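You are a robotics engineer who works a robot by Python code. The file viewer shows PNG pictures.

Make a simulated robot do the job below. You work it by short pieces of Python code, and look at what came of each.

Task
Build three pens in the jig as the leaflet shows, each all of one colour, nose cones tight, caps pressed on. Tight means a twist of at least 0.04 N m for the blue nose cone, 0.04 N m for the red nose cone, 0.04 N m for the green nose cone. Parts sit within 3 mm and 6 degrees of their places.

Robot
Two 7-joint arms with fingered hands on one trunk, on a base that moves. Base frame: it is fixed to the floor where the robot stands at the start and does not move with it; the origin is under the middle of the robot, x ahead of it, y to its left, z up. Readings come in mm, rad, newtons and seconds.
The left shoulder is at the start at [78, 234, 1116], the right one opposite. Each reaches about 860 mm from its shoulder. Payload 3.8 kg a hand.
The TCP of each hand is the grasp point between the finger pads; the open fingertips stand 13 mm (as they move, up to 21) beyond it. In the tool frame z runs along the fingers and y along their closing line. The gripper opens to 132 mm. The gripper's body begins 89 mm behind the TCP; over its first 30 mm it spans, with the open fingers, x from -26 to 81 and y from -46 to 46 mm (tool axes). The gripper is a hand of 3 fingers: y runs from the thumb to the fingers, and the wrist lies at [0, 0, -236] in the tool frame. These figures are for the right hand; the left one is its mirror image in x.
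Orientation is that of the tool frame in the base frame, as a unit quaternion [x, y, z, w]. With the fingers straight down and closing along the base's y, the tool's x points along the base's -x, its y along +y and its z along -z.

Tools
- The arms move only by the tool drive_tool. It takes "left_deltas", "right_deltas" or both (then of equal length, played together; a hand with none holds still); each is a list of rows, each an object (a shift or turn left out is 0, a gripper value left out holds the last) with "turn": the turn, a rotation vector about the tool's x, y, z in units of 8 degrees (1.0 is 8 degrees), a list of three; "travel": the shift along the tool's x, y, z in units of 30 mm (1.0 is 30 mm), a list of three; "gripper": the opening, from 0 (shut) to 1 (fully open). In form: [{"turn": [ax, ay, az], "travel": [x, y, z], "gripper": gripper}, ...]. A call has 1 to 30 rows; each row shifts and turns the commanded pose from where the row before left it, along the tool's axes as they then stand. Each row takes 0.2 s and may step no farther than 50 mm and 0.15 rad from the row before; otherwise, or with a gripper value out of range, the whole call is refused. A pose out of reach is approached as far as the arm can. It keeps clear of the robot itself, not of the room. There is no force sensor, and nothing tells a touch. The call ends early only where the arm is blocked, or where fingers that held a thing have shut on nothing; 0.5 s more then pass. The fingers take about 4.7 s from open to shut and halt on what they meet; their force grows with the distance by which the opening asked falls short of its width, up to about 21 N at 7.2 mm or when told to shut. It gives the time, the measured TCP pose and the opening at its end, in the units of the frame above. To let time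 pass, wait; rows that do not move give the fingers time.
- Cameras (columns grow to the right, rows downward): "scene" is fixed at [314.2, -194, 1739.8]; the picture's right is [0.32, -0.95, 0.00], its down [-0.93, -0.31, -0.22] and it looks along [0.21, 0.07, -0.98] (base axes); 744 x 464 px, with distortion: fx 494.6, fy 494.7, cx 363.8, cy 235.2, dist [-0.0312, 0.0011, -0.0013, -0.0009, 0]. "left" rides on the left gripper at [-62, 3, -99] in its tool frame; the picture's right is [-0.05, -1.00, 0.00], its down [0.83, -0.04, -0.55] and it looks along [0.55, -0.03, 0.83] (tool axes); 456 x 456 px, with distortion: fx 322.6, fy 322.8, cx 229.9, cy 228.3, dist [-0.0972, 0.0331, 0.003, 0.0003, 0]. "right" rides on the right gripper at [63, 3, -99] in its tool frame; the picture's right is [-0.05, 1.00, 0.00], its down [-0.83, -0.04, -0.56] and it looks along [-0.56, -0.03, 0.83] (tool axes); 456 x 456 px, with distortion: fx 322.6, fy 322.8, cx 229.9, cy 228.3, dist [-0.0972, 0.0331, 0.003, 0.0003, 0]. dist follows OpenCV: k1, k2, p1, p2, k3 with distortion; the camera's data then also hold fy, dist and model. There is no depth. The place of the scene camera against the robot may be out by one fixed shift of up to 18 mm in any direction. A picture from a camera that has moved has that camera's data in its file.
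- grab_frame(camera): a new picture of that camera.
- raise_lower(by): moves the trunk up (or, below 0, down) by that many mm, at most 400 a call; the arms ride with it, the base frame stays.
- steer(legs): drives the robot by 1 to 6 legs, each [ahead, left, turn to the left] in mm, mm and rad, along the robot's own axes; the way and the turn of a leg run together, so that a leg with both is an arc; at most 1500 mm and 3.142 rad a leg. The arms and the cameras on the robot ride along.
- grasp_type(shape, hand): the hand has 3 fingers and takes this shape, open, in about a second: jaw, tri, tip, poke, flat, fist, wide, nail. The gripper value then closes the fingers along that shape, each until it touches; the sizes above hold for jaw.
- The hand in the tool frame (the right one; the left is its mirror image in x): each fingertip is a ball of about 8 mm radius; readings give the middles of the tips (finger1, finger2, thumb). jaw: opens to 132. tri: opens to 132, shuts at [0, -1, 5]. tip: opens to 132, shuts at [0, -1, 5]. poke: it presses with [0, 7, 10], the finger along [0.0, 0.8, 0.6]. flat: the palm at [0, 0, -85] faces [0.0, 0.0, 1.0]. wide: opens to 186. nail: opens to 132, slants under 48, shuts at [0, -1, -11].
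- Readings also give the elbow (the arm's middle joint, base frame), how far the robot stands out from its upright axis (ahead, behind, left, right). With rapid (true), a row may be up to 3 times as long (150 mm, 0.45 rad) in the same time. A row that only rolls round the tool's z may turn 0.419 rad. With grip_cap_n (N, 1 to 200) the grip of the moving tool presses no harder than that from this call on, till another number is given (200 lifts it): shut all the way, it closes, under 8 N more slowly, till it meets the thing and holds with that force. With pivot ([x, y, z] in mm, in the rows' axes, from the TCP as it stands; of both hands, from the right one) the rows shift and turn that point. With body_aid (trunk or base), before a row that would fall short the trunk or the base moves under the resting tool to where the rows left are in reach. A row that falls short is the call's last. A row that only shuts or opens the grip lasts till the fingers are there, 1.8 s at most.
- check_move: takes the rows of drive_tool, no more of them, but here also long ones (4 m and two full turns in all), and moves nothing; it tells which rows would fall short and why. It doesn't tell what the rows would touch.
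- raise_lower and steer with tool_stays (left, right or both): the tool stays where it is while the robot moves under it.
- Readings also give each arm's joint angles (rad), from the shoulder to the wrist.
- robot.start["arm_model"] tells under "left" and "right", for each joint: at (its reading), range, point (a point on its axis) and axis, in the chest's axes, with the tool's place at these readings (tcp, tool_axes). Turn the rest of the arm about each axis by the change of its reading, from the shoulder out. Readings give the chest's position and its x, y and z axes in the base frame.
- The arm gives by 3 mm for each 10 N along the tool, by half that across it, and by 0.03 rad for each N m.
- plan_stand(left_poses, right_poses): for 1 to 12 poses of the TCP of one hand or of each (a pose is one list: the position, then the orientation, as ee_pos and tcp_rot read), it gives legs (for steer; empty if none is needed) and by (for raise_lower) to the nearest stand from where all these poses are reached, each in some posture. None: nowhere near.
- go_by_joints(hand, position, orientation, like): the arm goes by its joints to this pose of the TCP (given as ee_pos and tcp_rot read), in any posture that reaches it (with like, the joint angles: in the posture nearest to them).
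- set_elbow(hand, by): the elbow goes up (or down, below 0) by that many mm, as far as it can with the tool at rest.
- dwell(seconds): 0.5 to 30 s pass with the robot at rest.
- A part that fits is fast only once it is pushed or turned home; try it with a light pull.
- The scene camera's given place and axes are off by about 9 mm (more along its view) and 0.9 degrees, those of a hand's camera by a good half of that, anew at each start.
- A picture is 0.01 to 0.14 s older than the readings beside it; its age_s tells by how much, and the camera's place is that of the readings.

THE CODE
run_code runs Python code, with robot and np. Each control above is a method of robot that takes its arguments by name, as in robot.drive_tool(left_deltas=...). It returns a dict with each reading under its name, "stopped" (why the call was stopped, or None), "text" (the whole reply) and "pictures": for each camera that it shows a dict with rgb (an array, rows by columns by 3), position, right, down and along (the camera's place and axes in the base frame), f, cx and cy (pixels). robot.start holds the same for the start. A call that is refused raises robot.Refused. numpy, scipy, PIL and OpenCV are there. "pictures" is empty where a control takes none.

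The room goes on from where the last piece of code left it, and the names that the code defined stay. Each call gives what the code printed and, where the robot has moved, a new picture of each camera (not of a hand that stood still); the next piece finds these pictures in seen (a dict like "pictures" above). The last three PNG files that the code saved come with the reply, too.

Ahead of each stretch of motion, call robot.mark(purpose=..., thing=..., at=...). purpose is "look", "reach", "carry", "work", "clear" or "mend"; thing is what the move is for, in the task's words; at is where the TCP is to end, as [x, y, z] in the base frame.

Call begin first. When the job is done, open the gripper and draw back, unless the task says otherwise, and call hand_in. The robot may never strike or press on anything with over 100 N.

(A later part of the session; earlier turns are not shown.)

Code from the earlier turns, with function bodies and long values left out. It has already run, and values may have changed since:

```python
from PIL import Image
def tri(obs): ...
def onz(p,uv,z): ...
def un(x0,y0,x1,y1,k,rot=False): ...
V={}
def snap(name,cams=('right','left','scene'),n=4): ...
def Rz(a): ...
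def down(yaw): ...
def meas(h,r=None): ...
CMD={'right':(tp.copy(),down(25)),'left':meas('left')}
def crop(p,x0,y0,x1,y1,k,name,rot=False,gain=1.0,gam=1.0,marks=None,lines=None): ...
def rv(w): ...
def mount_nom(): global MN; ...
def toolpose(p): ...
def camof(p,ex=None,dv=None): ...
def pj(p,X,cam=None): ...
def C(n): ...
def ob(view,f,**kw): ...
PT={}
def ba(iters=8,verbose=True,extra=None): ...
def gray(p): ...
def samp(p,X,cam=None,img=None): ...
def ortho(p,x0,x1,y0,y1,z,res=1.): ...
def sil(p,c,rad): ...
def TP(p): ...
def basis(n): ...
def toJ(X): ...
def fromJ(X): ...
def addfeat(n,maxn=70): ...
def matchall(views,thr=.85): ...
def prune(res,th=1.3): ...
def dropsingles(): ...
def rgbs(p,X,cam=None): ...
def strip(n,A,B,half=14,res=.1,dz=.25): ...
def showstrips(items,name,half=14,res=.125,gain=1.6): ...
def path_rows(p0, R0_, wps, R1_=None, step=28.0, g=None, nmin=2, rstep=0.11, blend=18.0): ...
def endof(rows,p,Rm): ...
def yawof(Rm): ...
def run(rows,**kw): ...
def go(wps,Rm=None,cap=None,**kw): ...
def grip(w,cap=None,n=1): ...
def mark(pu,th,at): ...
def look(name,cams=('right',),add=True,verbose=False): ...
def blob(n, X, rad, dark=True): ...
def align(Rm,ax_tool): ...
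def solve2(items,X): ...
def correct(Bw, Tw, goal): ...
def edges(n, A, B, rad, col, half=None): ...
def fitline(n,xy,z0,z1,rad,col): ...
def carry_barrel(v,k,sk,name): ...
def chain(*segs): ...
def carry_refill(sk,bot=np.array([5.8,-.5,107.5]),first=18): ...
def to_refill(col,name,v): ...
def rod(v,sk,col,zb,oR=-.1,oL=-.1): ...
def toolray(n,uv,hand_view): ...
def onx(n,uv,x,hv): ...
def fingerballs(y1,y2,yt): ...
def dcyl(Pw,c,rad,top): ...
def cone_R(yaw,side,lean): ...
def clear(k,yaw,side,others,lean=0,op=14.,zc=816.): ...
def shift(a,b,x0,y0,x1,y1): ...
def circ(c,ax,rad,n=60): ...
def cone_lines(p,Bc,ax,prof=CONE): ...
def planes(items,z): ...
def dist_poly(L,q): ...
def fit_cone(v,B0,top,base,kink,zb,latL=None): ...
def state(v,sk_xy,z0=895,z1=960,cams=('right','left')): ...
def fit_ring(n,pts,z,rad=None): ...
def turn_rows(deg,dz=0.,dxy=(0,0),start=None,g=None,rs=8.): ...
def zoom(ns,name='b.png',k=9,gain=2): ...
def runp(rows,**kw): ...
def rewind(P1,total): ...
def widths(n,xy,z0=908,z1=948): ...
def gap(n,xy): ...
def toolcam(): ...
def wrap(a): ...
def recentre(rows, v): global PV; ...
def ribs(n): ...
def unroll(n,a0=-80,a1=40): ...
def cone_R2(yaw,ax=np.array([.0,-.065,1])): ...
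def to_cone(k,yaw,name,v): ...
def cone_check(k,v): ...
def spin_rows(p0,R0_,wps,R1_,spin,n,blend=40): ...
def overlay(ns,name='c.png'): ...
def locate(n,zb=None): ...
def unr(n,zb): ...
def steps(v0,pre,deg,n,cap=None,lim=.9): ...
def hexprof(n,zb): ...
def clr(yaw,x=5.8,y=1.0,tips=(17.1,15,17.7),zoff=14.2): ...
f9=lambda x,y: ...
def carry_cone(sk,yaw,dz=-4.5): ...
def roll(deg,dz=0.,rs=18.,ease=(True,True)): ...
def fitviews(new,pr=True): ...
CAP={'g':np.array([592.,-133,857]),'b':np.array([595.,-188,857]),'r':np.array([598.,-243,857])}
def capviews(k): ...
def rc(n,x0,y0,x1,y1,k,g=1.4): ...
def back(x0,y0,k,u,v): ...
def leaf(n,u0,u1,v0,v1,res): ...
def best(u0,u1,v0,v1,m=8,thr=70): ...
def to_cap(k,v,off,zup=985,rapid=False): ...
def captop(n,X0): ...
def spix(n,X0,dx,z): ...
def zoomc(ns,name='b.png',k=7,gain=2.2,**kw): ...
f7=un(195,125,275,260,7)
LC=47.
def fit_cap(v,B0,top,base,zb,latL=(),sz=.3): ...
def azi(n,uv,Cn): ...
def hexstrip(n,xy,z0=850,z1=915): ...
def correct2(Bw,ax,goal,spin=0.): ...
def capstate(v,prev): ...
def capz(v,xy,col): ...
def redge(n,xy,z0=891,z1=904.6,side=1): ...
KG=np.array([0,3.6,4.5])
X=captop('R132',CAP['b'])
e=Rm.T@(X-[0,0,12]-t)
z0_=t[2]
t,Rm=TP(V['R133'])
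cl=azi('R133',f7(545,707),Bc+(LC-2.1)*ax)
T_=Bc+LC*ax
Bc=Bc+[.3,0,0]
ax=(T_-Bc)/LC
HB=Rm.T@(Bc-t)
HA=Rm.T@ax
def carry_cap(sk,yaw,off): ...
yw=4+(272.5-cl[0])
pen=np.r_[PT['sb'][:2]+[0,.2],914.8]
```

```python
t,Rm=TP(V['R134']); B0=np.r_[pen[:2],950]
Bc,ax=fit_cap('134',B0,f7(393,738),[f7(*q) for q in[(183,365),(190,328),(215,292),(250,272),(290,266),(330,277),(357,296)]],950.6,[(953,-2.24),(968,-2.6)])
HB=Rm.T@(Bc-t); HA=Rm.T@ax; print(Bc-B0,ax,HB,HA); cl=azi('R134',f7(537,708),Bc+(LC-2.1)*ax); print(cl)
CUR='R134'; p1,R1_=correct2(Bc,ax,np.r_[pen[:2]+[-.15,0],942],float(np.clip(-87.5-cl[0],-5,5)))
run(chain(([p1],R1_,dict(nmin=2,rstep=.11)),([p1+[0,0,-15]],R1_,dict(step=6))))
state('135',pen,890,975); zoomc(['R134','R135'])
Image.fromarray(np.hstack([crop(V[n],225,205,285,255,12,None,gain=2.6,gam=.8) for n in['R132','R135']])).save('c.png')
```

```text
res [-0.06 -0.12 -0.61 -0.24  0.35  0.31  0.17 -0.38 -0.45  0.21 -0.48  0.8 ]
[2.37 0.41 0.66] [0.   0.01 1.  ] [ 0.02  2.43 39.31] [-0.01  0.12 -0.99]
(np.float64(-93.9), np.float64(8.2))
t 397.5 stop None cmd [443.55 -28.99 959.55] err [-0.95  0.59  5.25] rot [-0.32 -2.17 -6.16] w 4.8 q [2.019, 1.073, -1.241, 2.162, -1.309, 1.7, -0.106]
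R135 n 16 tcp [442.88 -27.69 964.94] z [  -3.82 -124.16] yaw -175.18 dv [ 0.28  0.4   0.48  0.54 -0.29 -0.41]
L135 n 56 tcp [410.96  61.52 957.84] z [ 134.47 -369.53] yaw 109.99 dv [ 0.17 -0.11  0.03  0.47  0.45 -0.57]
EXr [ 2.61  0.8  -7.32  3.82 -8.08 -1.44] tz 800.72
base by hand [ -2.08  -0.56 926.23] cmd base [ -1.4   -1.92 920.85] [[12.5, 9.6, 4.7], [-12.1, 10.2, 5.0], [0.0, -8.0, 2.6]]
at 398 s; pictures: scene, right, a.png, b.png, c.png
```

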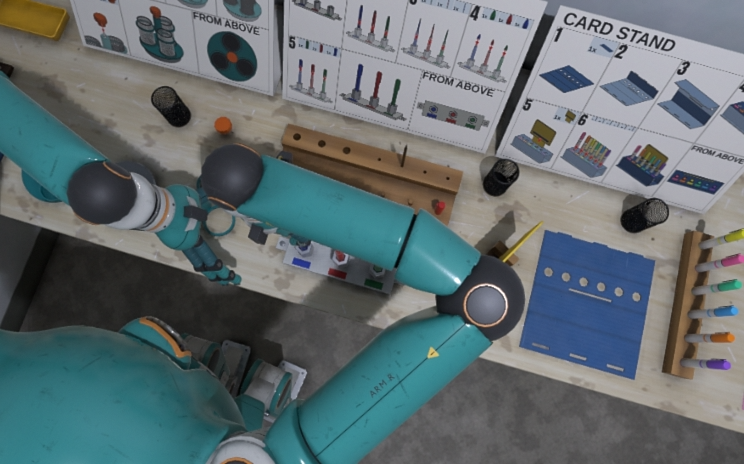

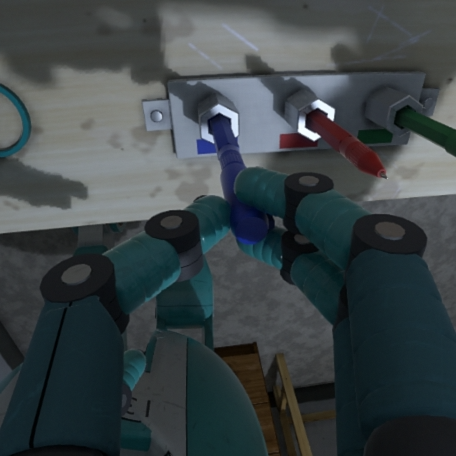

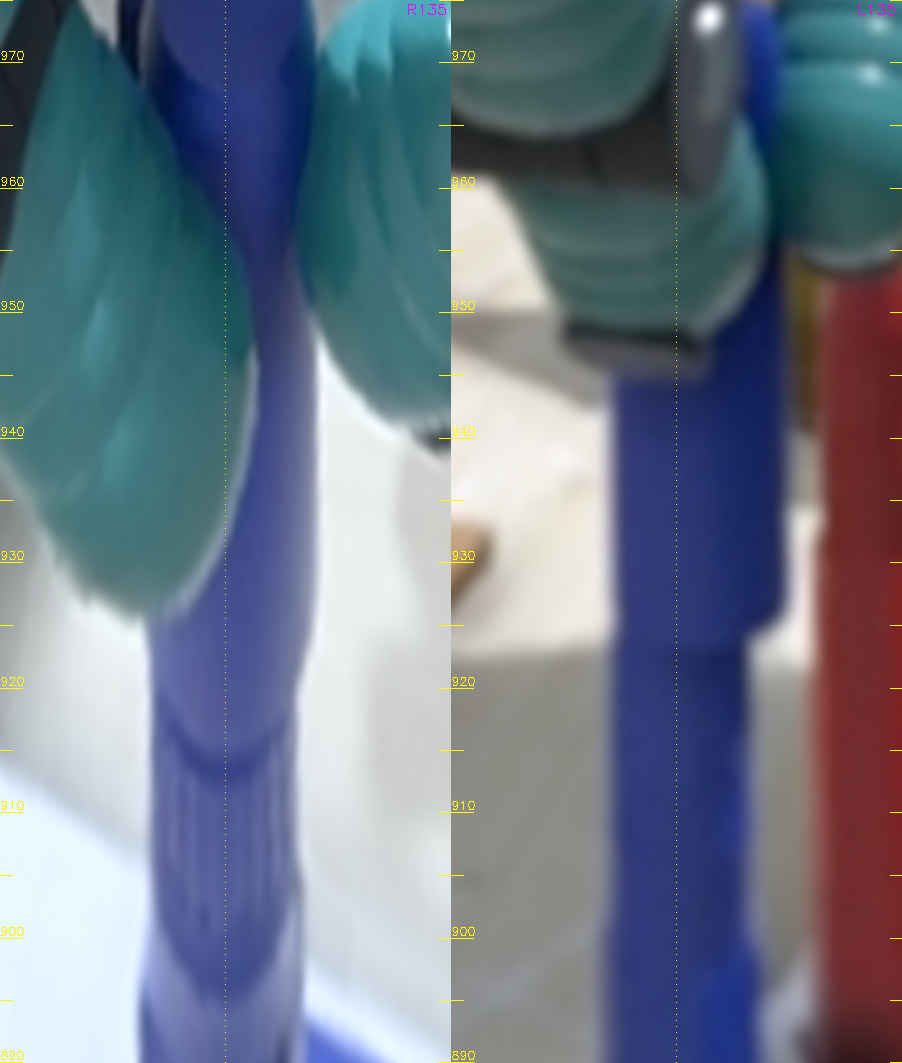

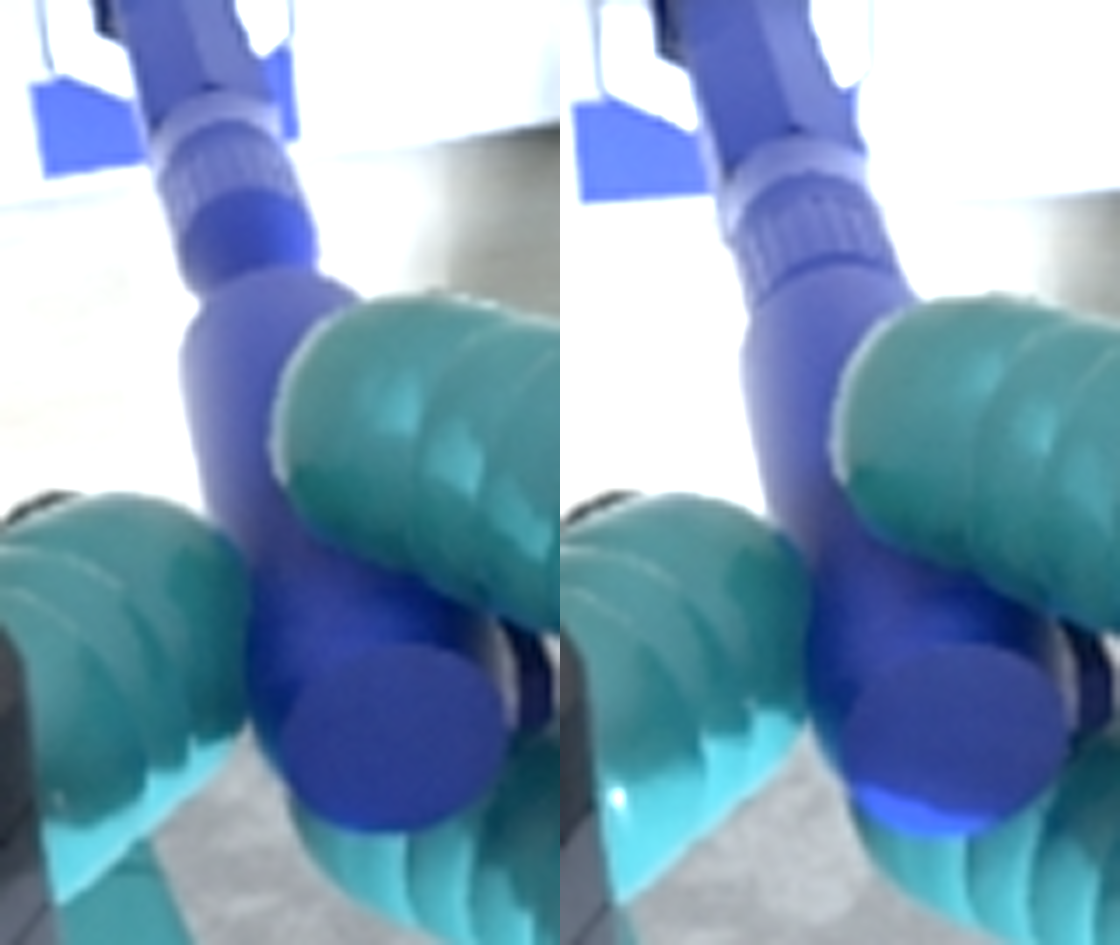

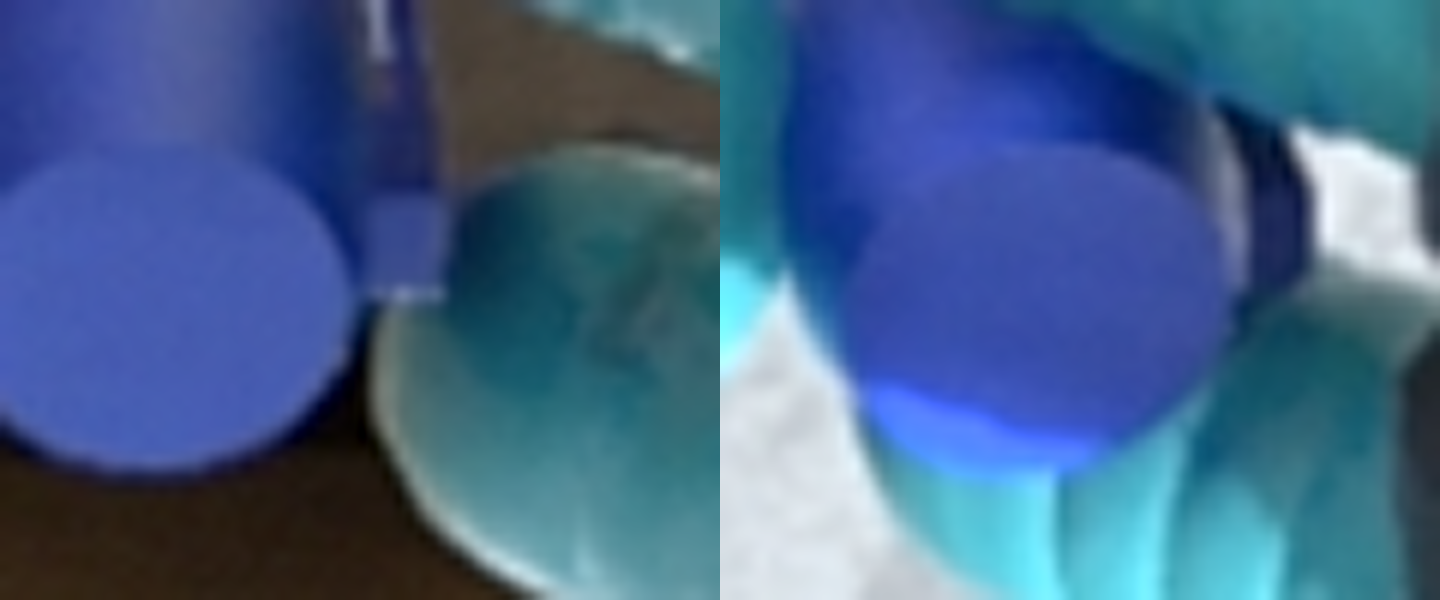

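```python
f12=un(225,205,285,255,12)
def clipaz(n,cen,cl,ztop,dz=2.4):
    T_=onz(C(n),cen,ztop); return azi(n,cl,T_-[0,0,dz])
print(clipaz('R132',f12(157,307),f12(405,247),856.05),clipaz('R135',f12(319,310),f12(557,250),973.2))
f12b=un(215,200,275,250,12); print(clipaz('R117',f12b(270,347),f12b(525,285),856.))
c=CMD['right'][0]
run(chain(([c+[1.5,.45,-.8]],None,dict(nmin=1)),([c+[1.5,.45,-21]],None,dict(step=5))))
capstate('136','135')
```

```text
(np.float64(95.5), np.float64(7.7)) (np.float64(-88.0), np.float64(8.0))
(np.float64(96.1), np.float64(7.9))
t 399.3 stop None cmd [445.05 -28.54 938.55] err [-0.15  2.14  5.45] rot [-0.33 -2.29 -8.16] w 4.8 q [2.007, 1.07, -1.285, 2.173, -1.349, 1.662, -0.105]
R136 n 11 tcp [445.   -27.41 944.73] z [  -4.03 -126.24] yaw -175.14 dv [-0.39  0.02  0.48  0.12  0.62 -0.33]
L136 n 56 tcp [410.97  61.61 958.01] z [ 134.31 -369.74] yaw 109.99 dv [ 0.18 -0.11 -0.    0.36  0.6  -0.59]
EXr [ 2.61  0.81 -7.27  3.82 -8.11 -1.43] tz 800.67
base by hand [  0.03  -0.36 906.03] cmd base [  0.1   -1.47 899.85] [[12.5, 9.6, 4.7], [-12.1, 10.2, 5.0], [0.0, -8.0, 2.6]]
off [-0.06  1.13  6.18]
at 399 s; pictures: scene, right, a.png, b.png
```

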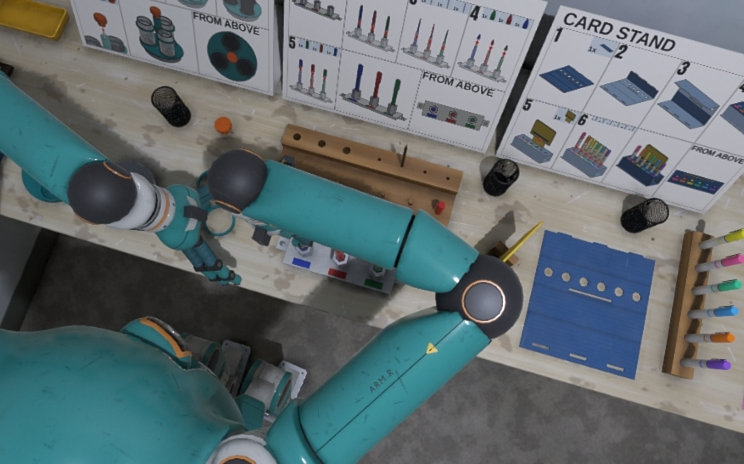

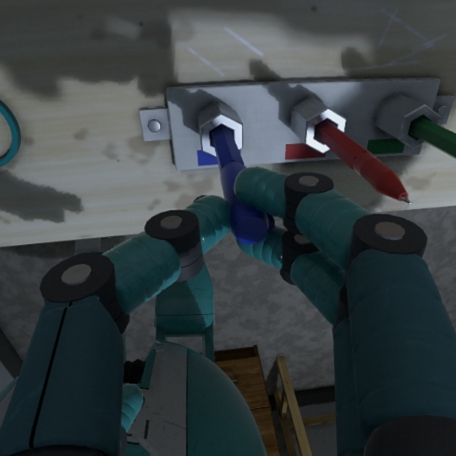

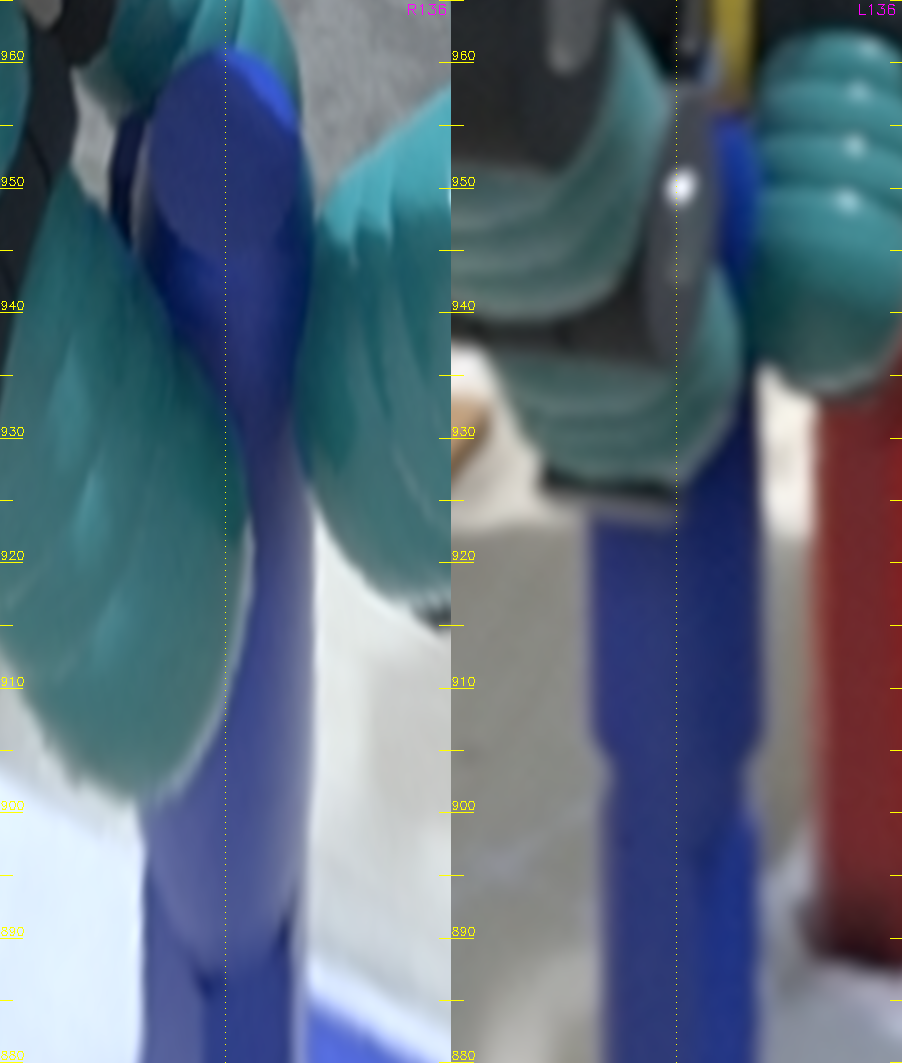

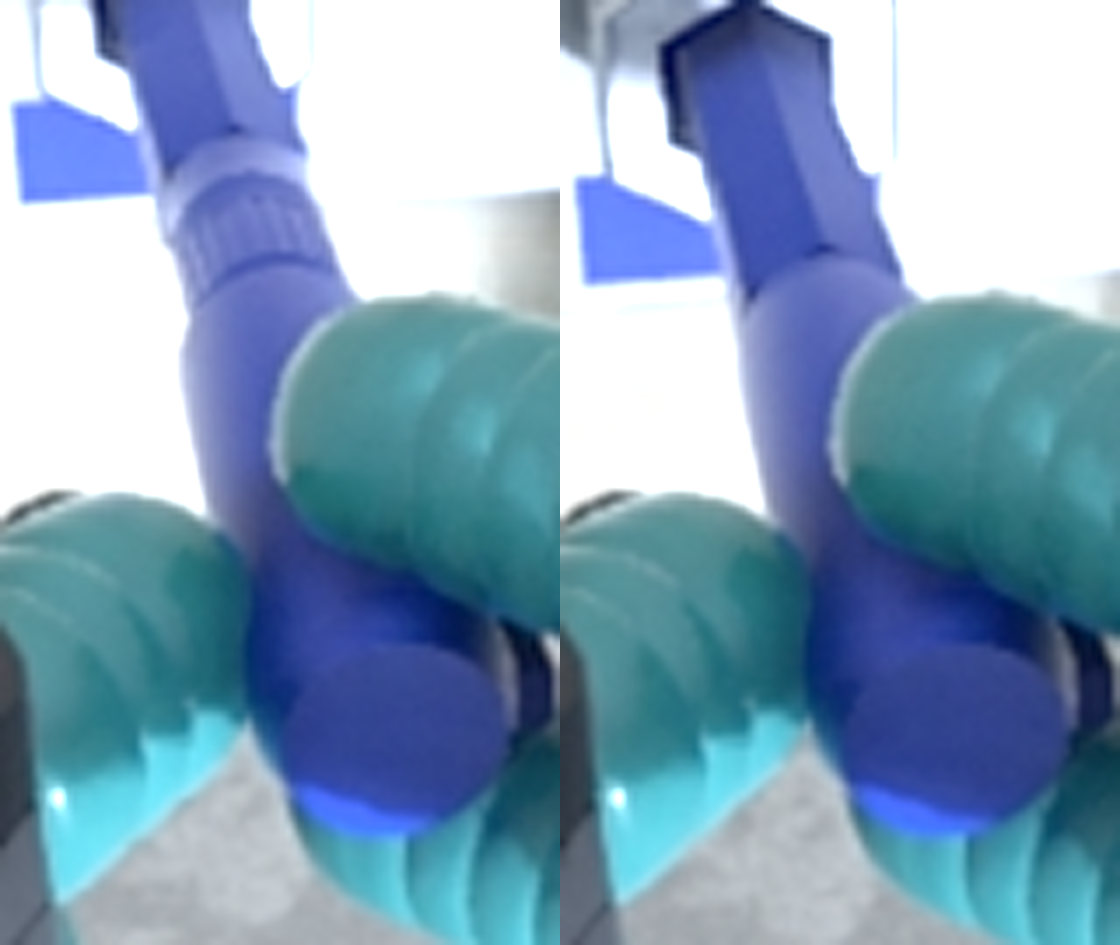

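```python
c=CMD['right'][0]; mark('work','blue cap',c+[0,0,1.])
run(turn_rows(-1.5,dz=-7.5,dxy=(-.1,.6),rs=.4),grip_cap_n=16); look('137',('right','left'),add=False); print('off',TP(V['R137'])[0]-CMD['right'][0])
go(CMD['right'][0]+[-.9,.6,-10],None,nmin=6,cap=21)
capstate('138','137')
showstrips([(n,np.r_[pen[:2],885],np.r_[pen[:2],925]) for n in['L134','L136','L137','L138']],'c.png',half=11,res=.055,gain=2.2)
```

```text
t 400.3 stop None cmd [444.76 -27.95 931.05] err [-0.96  1.65  9.65] rot [ -2.07  -2.9  -10.28] w 4.4 q [1.995, 1.063, -1.288, 2.178, -1.367, 1.656, -0.12]
R137 n 10 tcp [444.58 -26.31 939.66] z [   1.43 -126.11] yaw -173.83 dv [-0.16 -0.01 -0.33  0.23 -0.04 -0.3 ]
L137 n 54 tcp [410.75  61.76 957.8 ] z [ 134.62 -369.76] yaw 109.99 dv [ 0.16 -0.11  0.08  0.26  0.37 -0.54]
EXr [ 2.6   0.81 -7.25  3.82 -8.12 -1.42] tz 800.66
off [-0.18  1.64  8.61]
t 401.8 stop None cmd [443.86 -27.35 921.05] err [ 0.04  2.25 15.45] rot [-1.83 -8.62 -5.81] w 5.3 q [1.988, 1.056, -1.29, 2.182, -1.384, 1.653, -0.113]
R138 n 8 tcp [444.38 -24.88 935.89] z [   8.93 -126.85] yaw -173.69 dv [ 0.08  0.23 -0.14 -0.01 -0.27 -0.53]
L138 n 56 tcp [410.16  61.86 957.94] z [ 134.38 -369.61] yaw 109.97 dv [-0.22  0.17  0.28 -0.41 -1.01 -0.84]
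EXr [ 2.61  0.8  -7.31  3.82 -8.1  -1.42] tz 800.72
base by hand [ -0.02   2.15 897.21] cmd base [ -0.9   -0.27 882.35] [[12.5, 9.6, 4.7], [-11.8, 8.5, 4.4], [0.1, -5.8, 2.0]]
off [ 0.52  2.47 14.84]
at 402 s; pictures: scene, right, a.png, b.png, c.png
```

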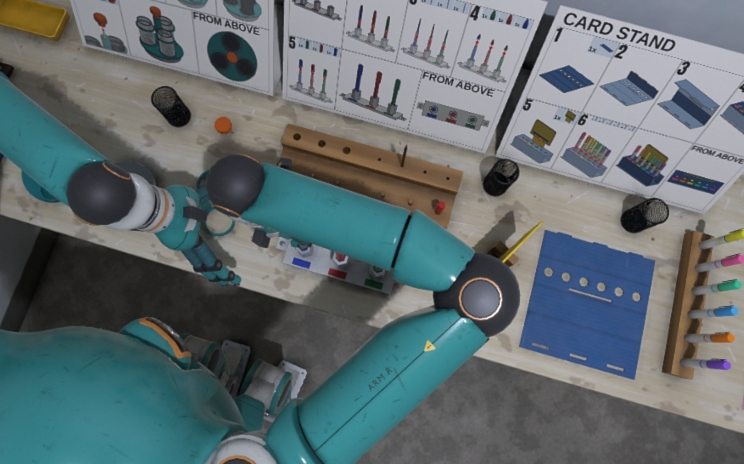

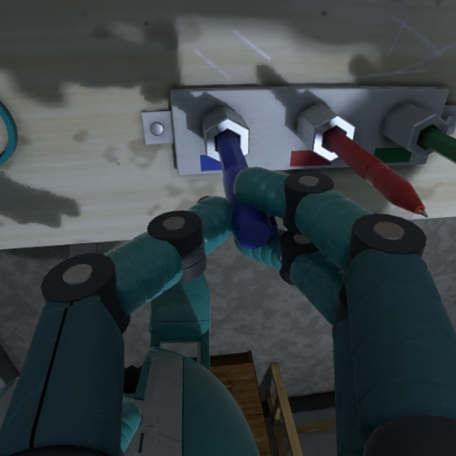

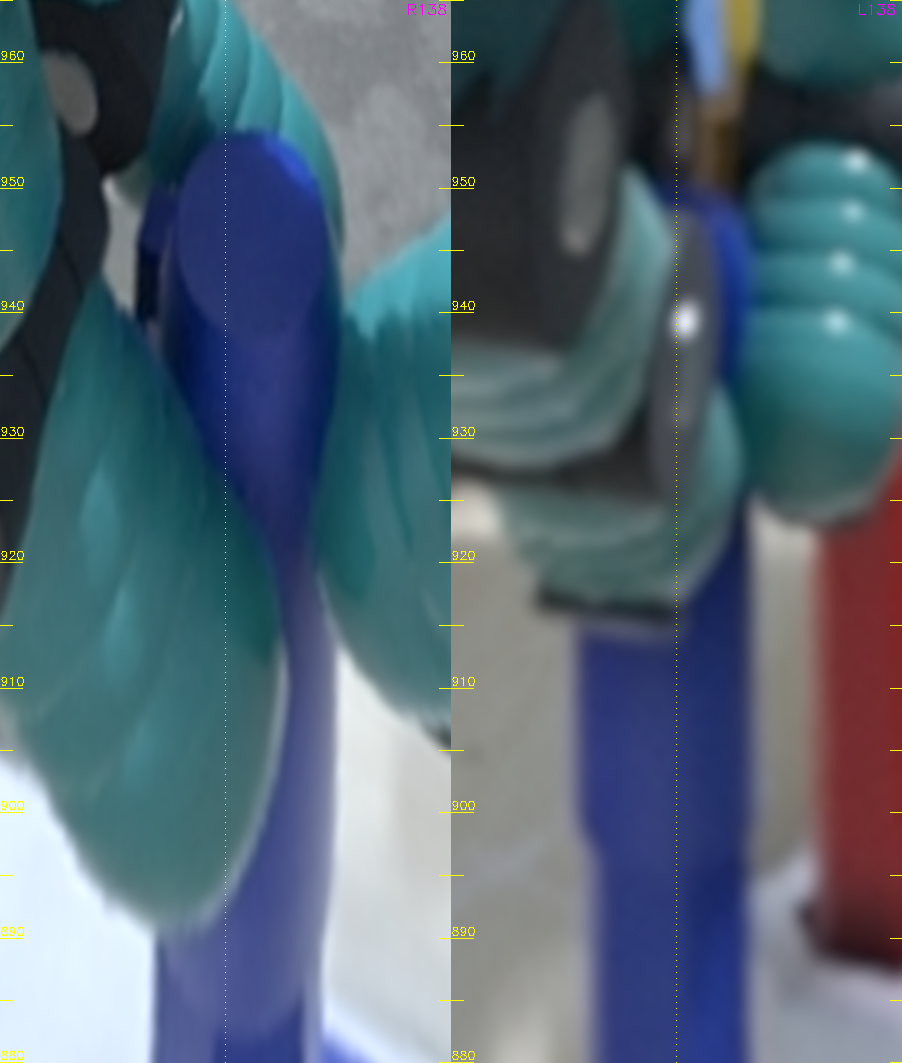

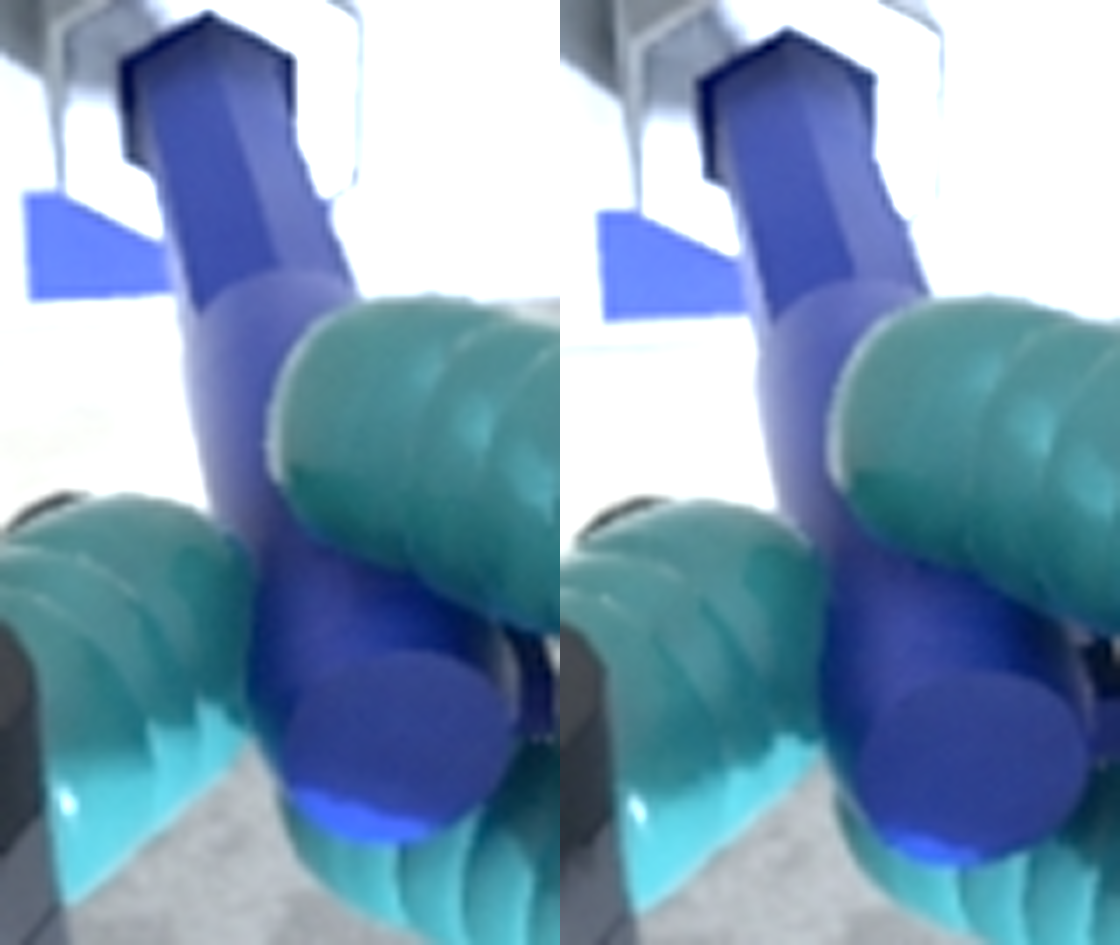

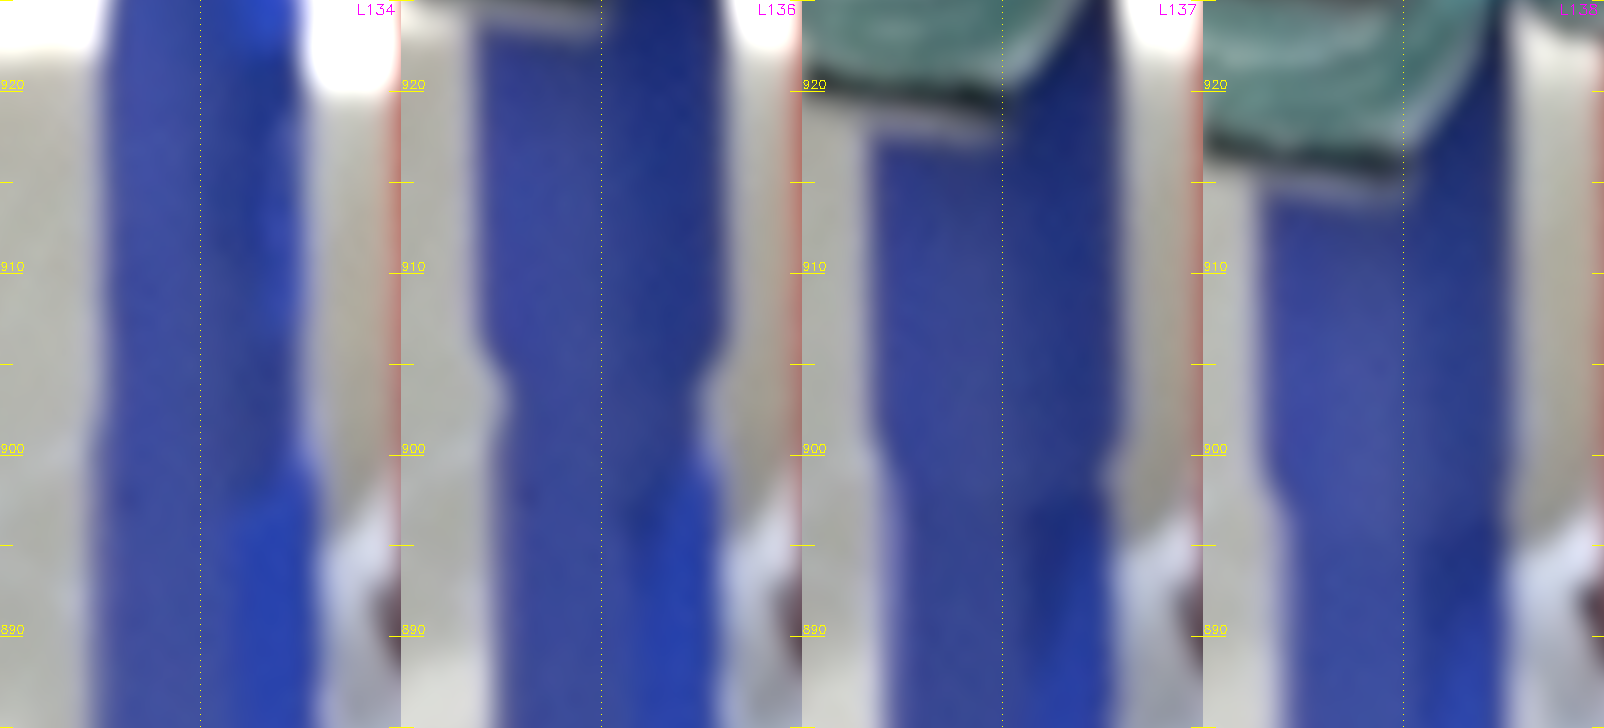

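```python
c=CMD['right'][0]
run(chain(([c+[.6,-.5,9]],None,dict(nmin=2)),([c+[.9,-.6,16.5]],None,dict(nmin=3))),grip_cap_n=10)
capstate('139','138')
showstrips([(n,np.r_[pen[:2],885],np.r_[pen[:2],925]) for n in['L136','L137','L138','L139']],'c.png',half=11,res=.055,gain=2.2)
```

```text
t 403.0 stop None cmd [444.76 -27.95 937.55] err [-0.76  2.85  6.65] rot [  1.91  -2.66 -10.3 ] w 3.1 q [2.0, 1.063, -1.276, 2.176, -1.356, 1.665, -0.119]
R139 n 9 tcp [444.08 -25.61 944.19] z [   0.91 -125.25] yaw -173.81 dv [ 0.25 -0.62 -0.32 -0.79 -0.44  0.69]
L139 n 55 tcp [411.08  61.55 958.32] z [ 134.82 -369.56] yaw 109.97 dv [ 0.57  0.    0.64 -1.04 -1.36 -0.06]
EXr [ 2.61  0.8  -7.19  3.82 -8.09 -1.4 ] tz 800.6
base by hand [ -0.63   1.49 905.49] cmd base [  0.    -0.87 898.85] [[12.2, 11.0, 5.8], [-12.4, 9.7, 5.4], [0.4, -7.1, 3.3]]
off [-0.67  2.34  6.65]
at 403 s; pictures: scene, right, a.png, b.png, c.png
```

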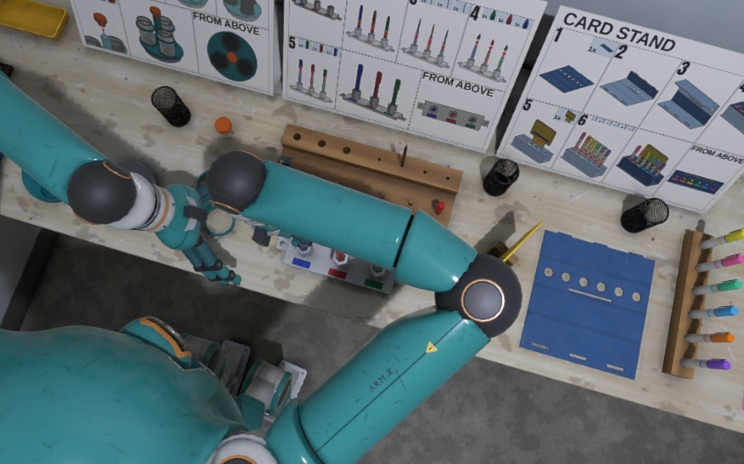

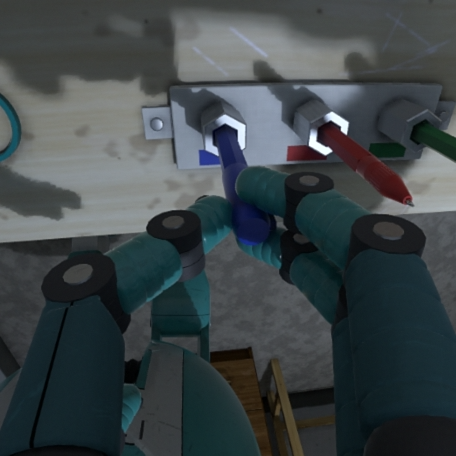

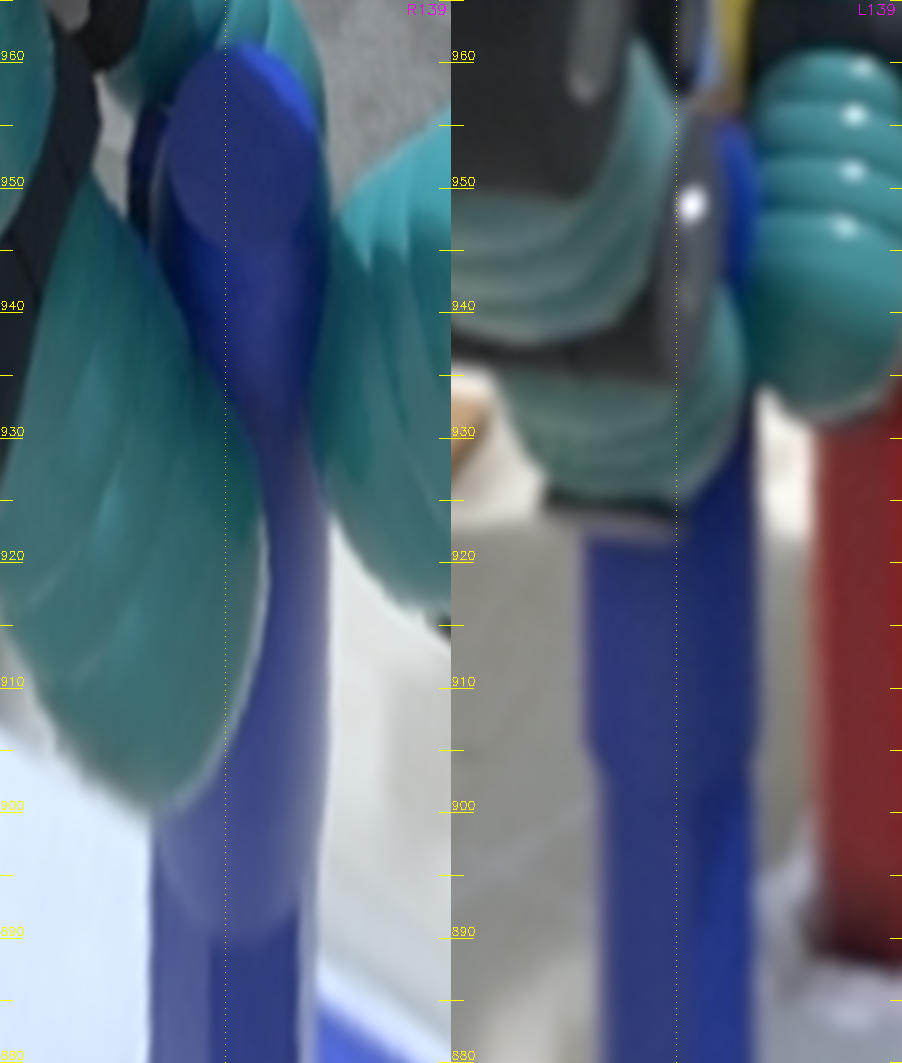

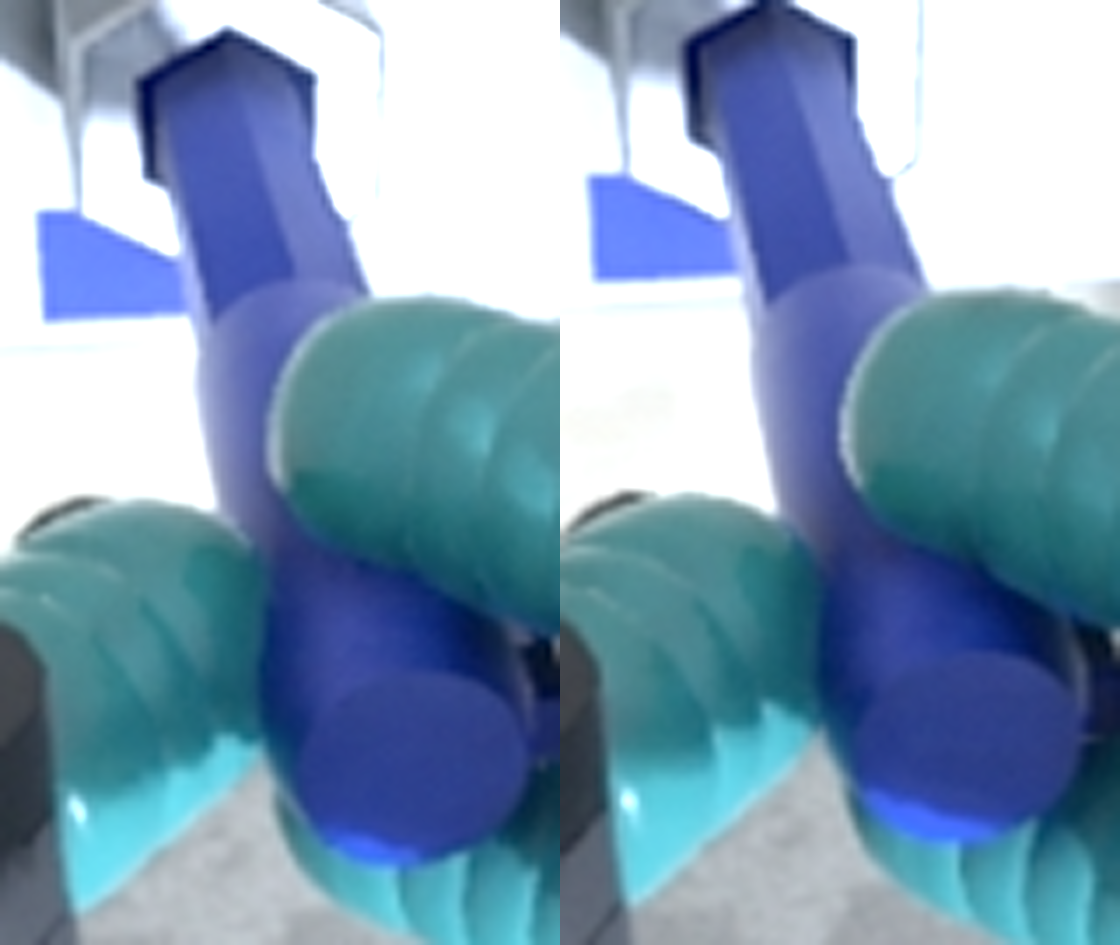

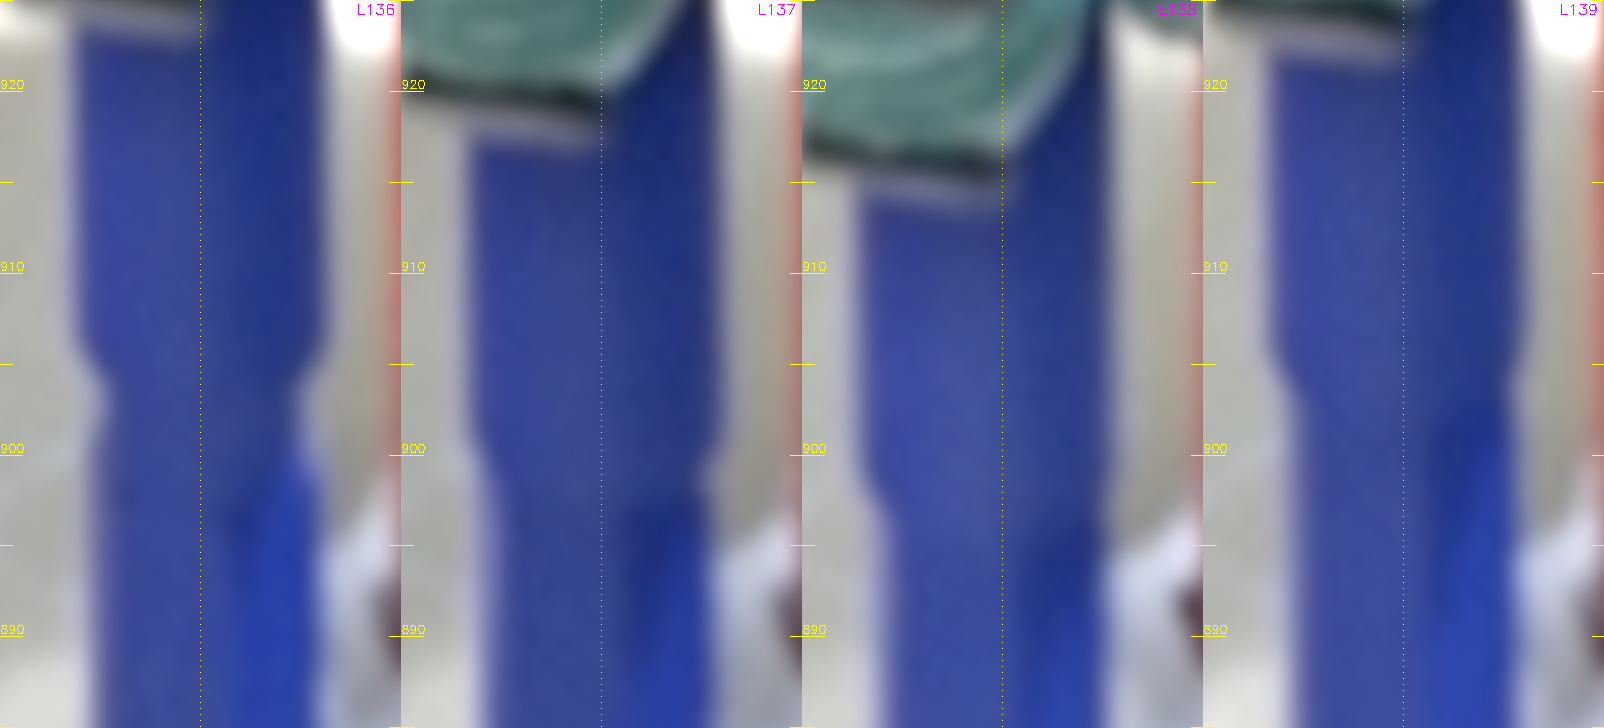

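```python
c=CMD['right'][0]
go(c+[-.2,-.6,-9.5],None,nmin=4)
snap('140',('right','left'),4)
mark('clear','blue cap',CMD['right'][0]+[0,0,8])
run([{'gripper':20/132,'travel':[0,0,-1.5/30]},{'gripper':20/132},{'gripper':20/132}])
capstate('141','140')
```

```text
t 404.1 stop None cmd [444.56 -28.55 928.05] err [-0.66  1.55  9.95] rot [  4.02  -4.54 -10.18] w 3.7 q [1.986, 1.061, -1.283, 2.183, -1.375, 1.656, -0.117]
t 405.1 stop None cmd [444.56 -28.36 929.54] err [-0.76  1.76  5.86] rot [ -0.08  -2.78 -10.29] w 20.7 q [1.983, 1.063, -1.285, 2.182, -1.377, 1.656, -0.119]
R141 n 8 tcp [444.2  -26.86 935.23] z [  -0.67 -125.76] yaw -173.76 dv [-0.14 -0.49 -0.22 -0.72  0.08 -0.22]
L141 n 51 tcp [410.93  61.5  957.97] z [ 134.56 -369.65] yaw 109.98 dv [ 0.48  0.06  0.53 -1.13 -1.32  0.01]
EXr [ 2.61  0.8  -7.06  3.81 -8.1  -1.37] tz 800.47
base by hand [ -0.58   0.21 896.53] cmd base [ -0.2   -1.28 890.84] [[12.7, 20.6, 6.1], [-12.2, 20.0, 6.5], [0.2, -19.4, 4.0]]
off [-0.36  1.49  5.7 ]
at 405 s; pictures: scene, right, a.png, b.png
```

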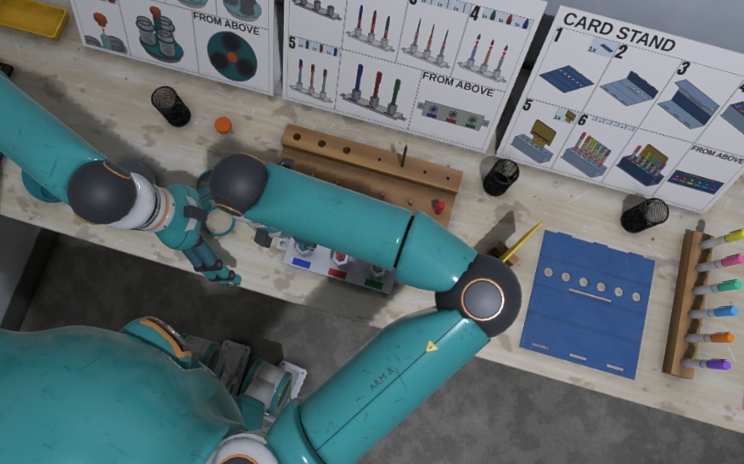

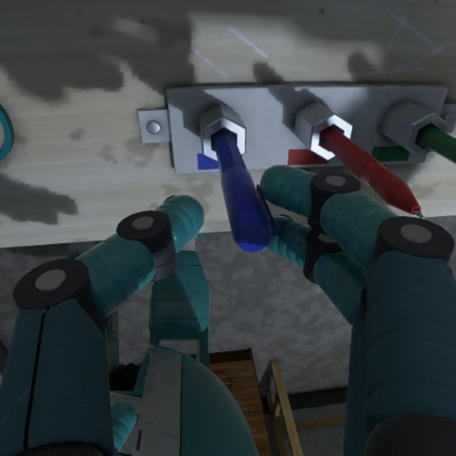

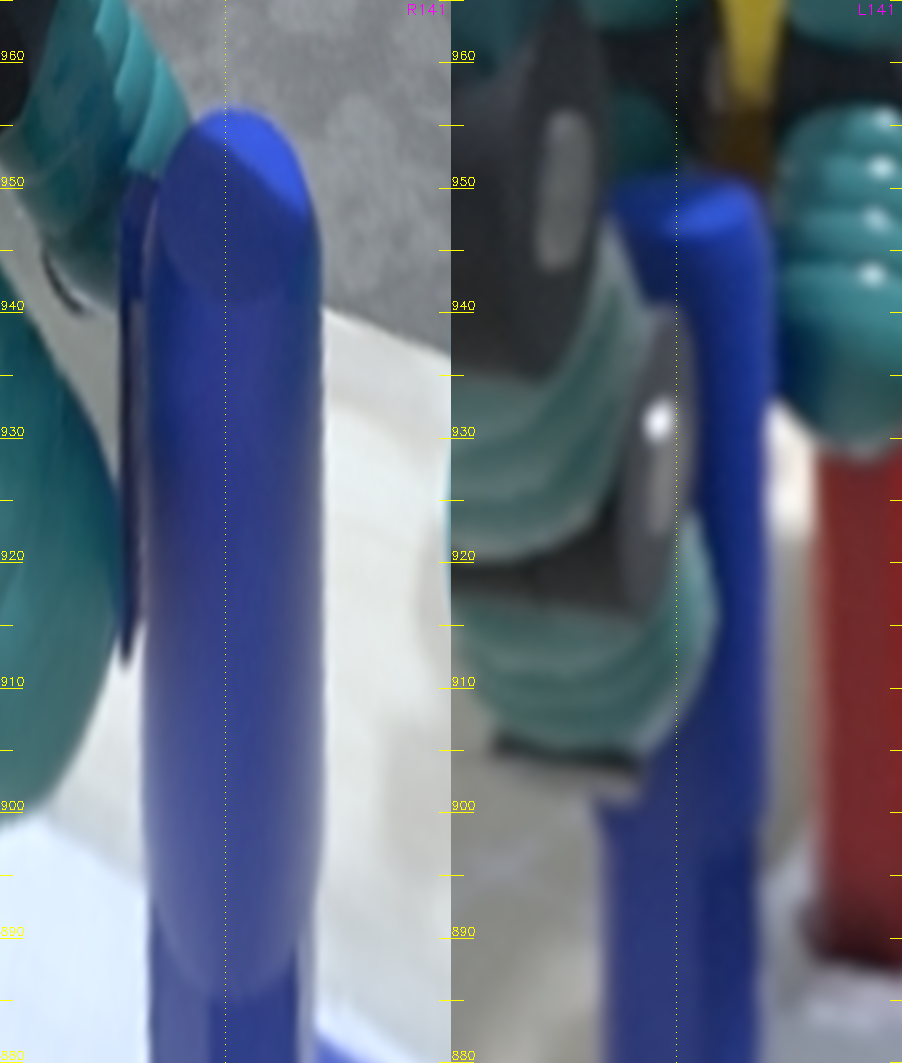

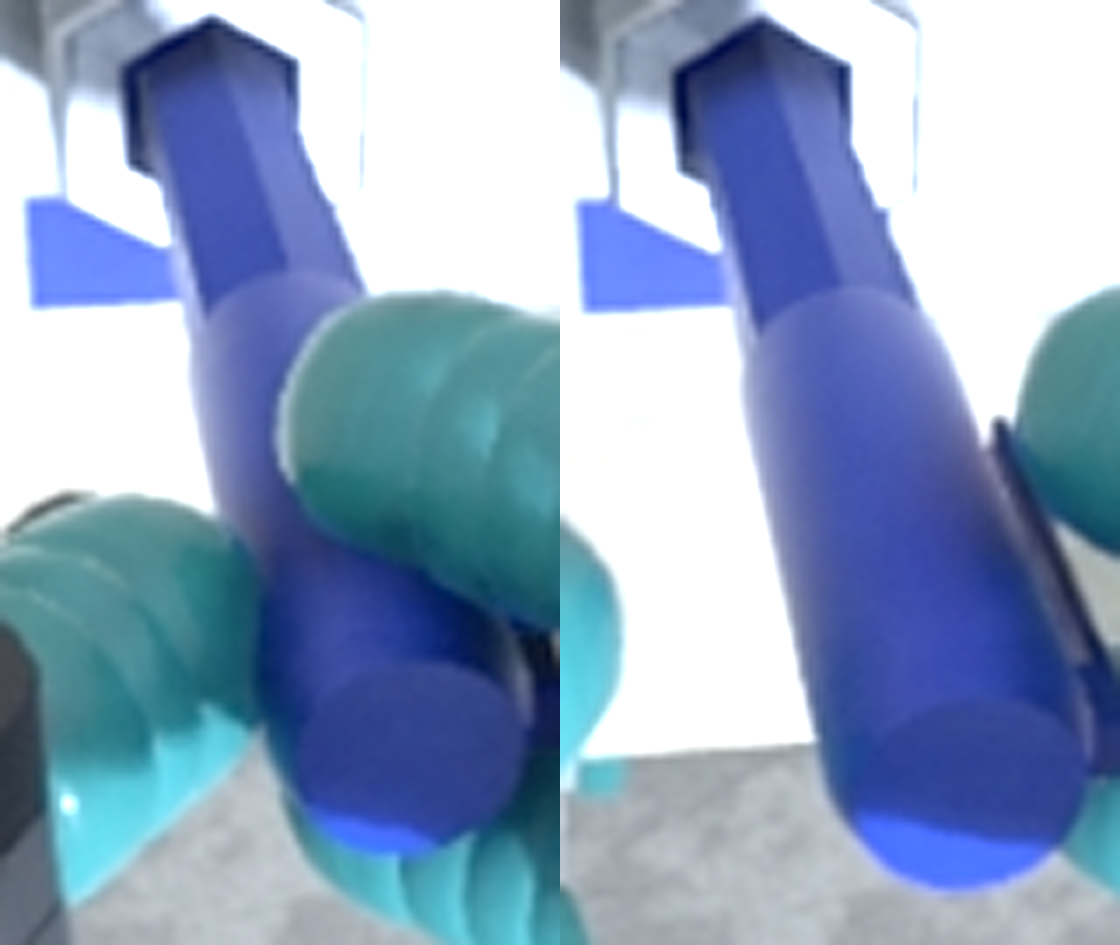

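```python
KG=np.array([0,3.6,4.5])
tgt=to_cap('r','142',[-1.2,.5,6.0],zup=990)
```

```text
t 410.2 stop None cmd [ 601.83 -249.27  868.38] err [-0.23 -0.03  5.32] rot [-0.    0.   -9.83] w 19.9 q [1.834, 1.405, -1.503, 1.592, -1.395, 1.375, 2.087]
R142 n 12 tcp [ 600.8  -249.02  873.83] z [-0.7   0.08] yaw 3.45 dv [-0.4  -0.01  0.12  0.18  0.03 -0.61]
L142 n 52 tcp [411.    61.48 957.81] z [ 134.2  -369.33] yaw 109.98 dv [ 0.51  0.04  0.58 -0.9  -1.14  0.04]
EXr [ 2.61  0.8  -7.08  3.83 -8.07 -1.41] tz 800.47
cmd err [-1.03  0.25  5.45] to go [ -0.17   0.25 -25.45]
at 410 s; pictures: scene, right, a.png
```

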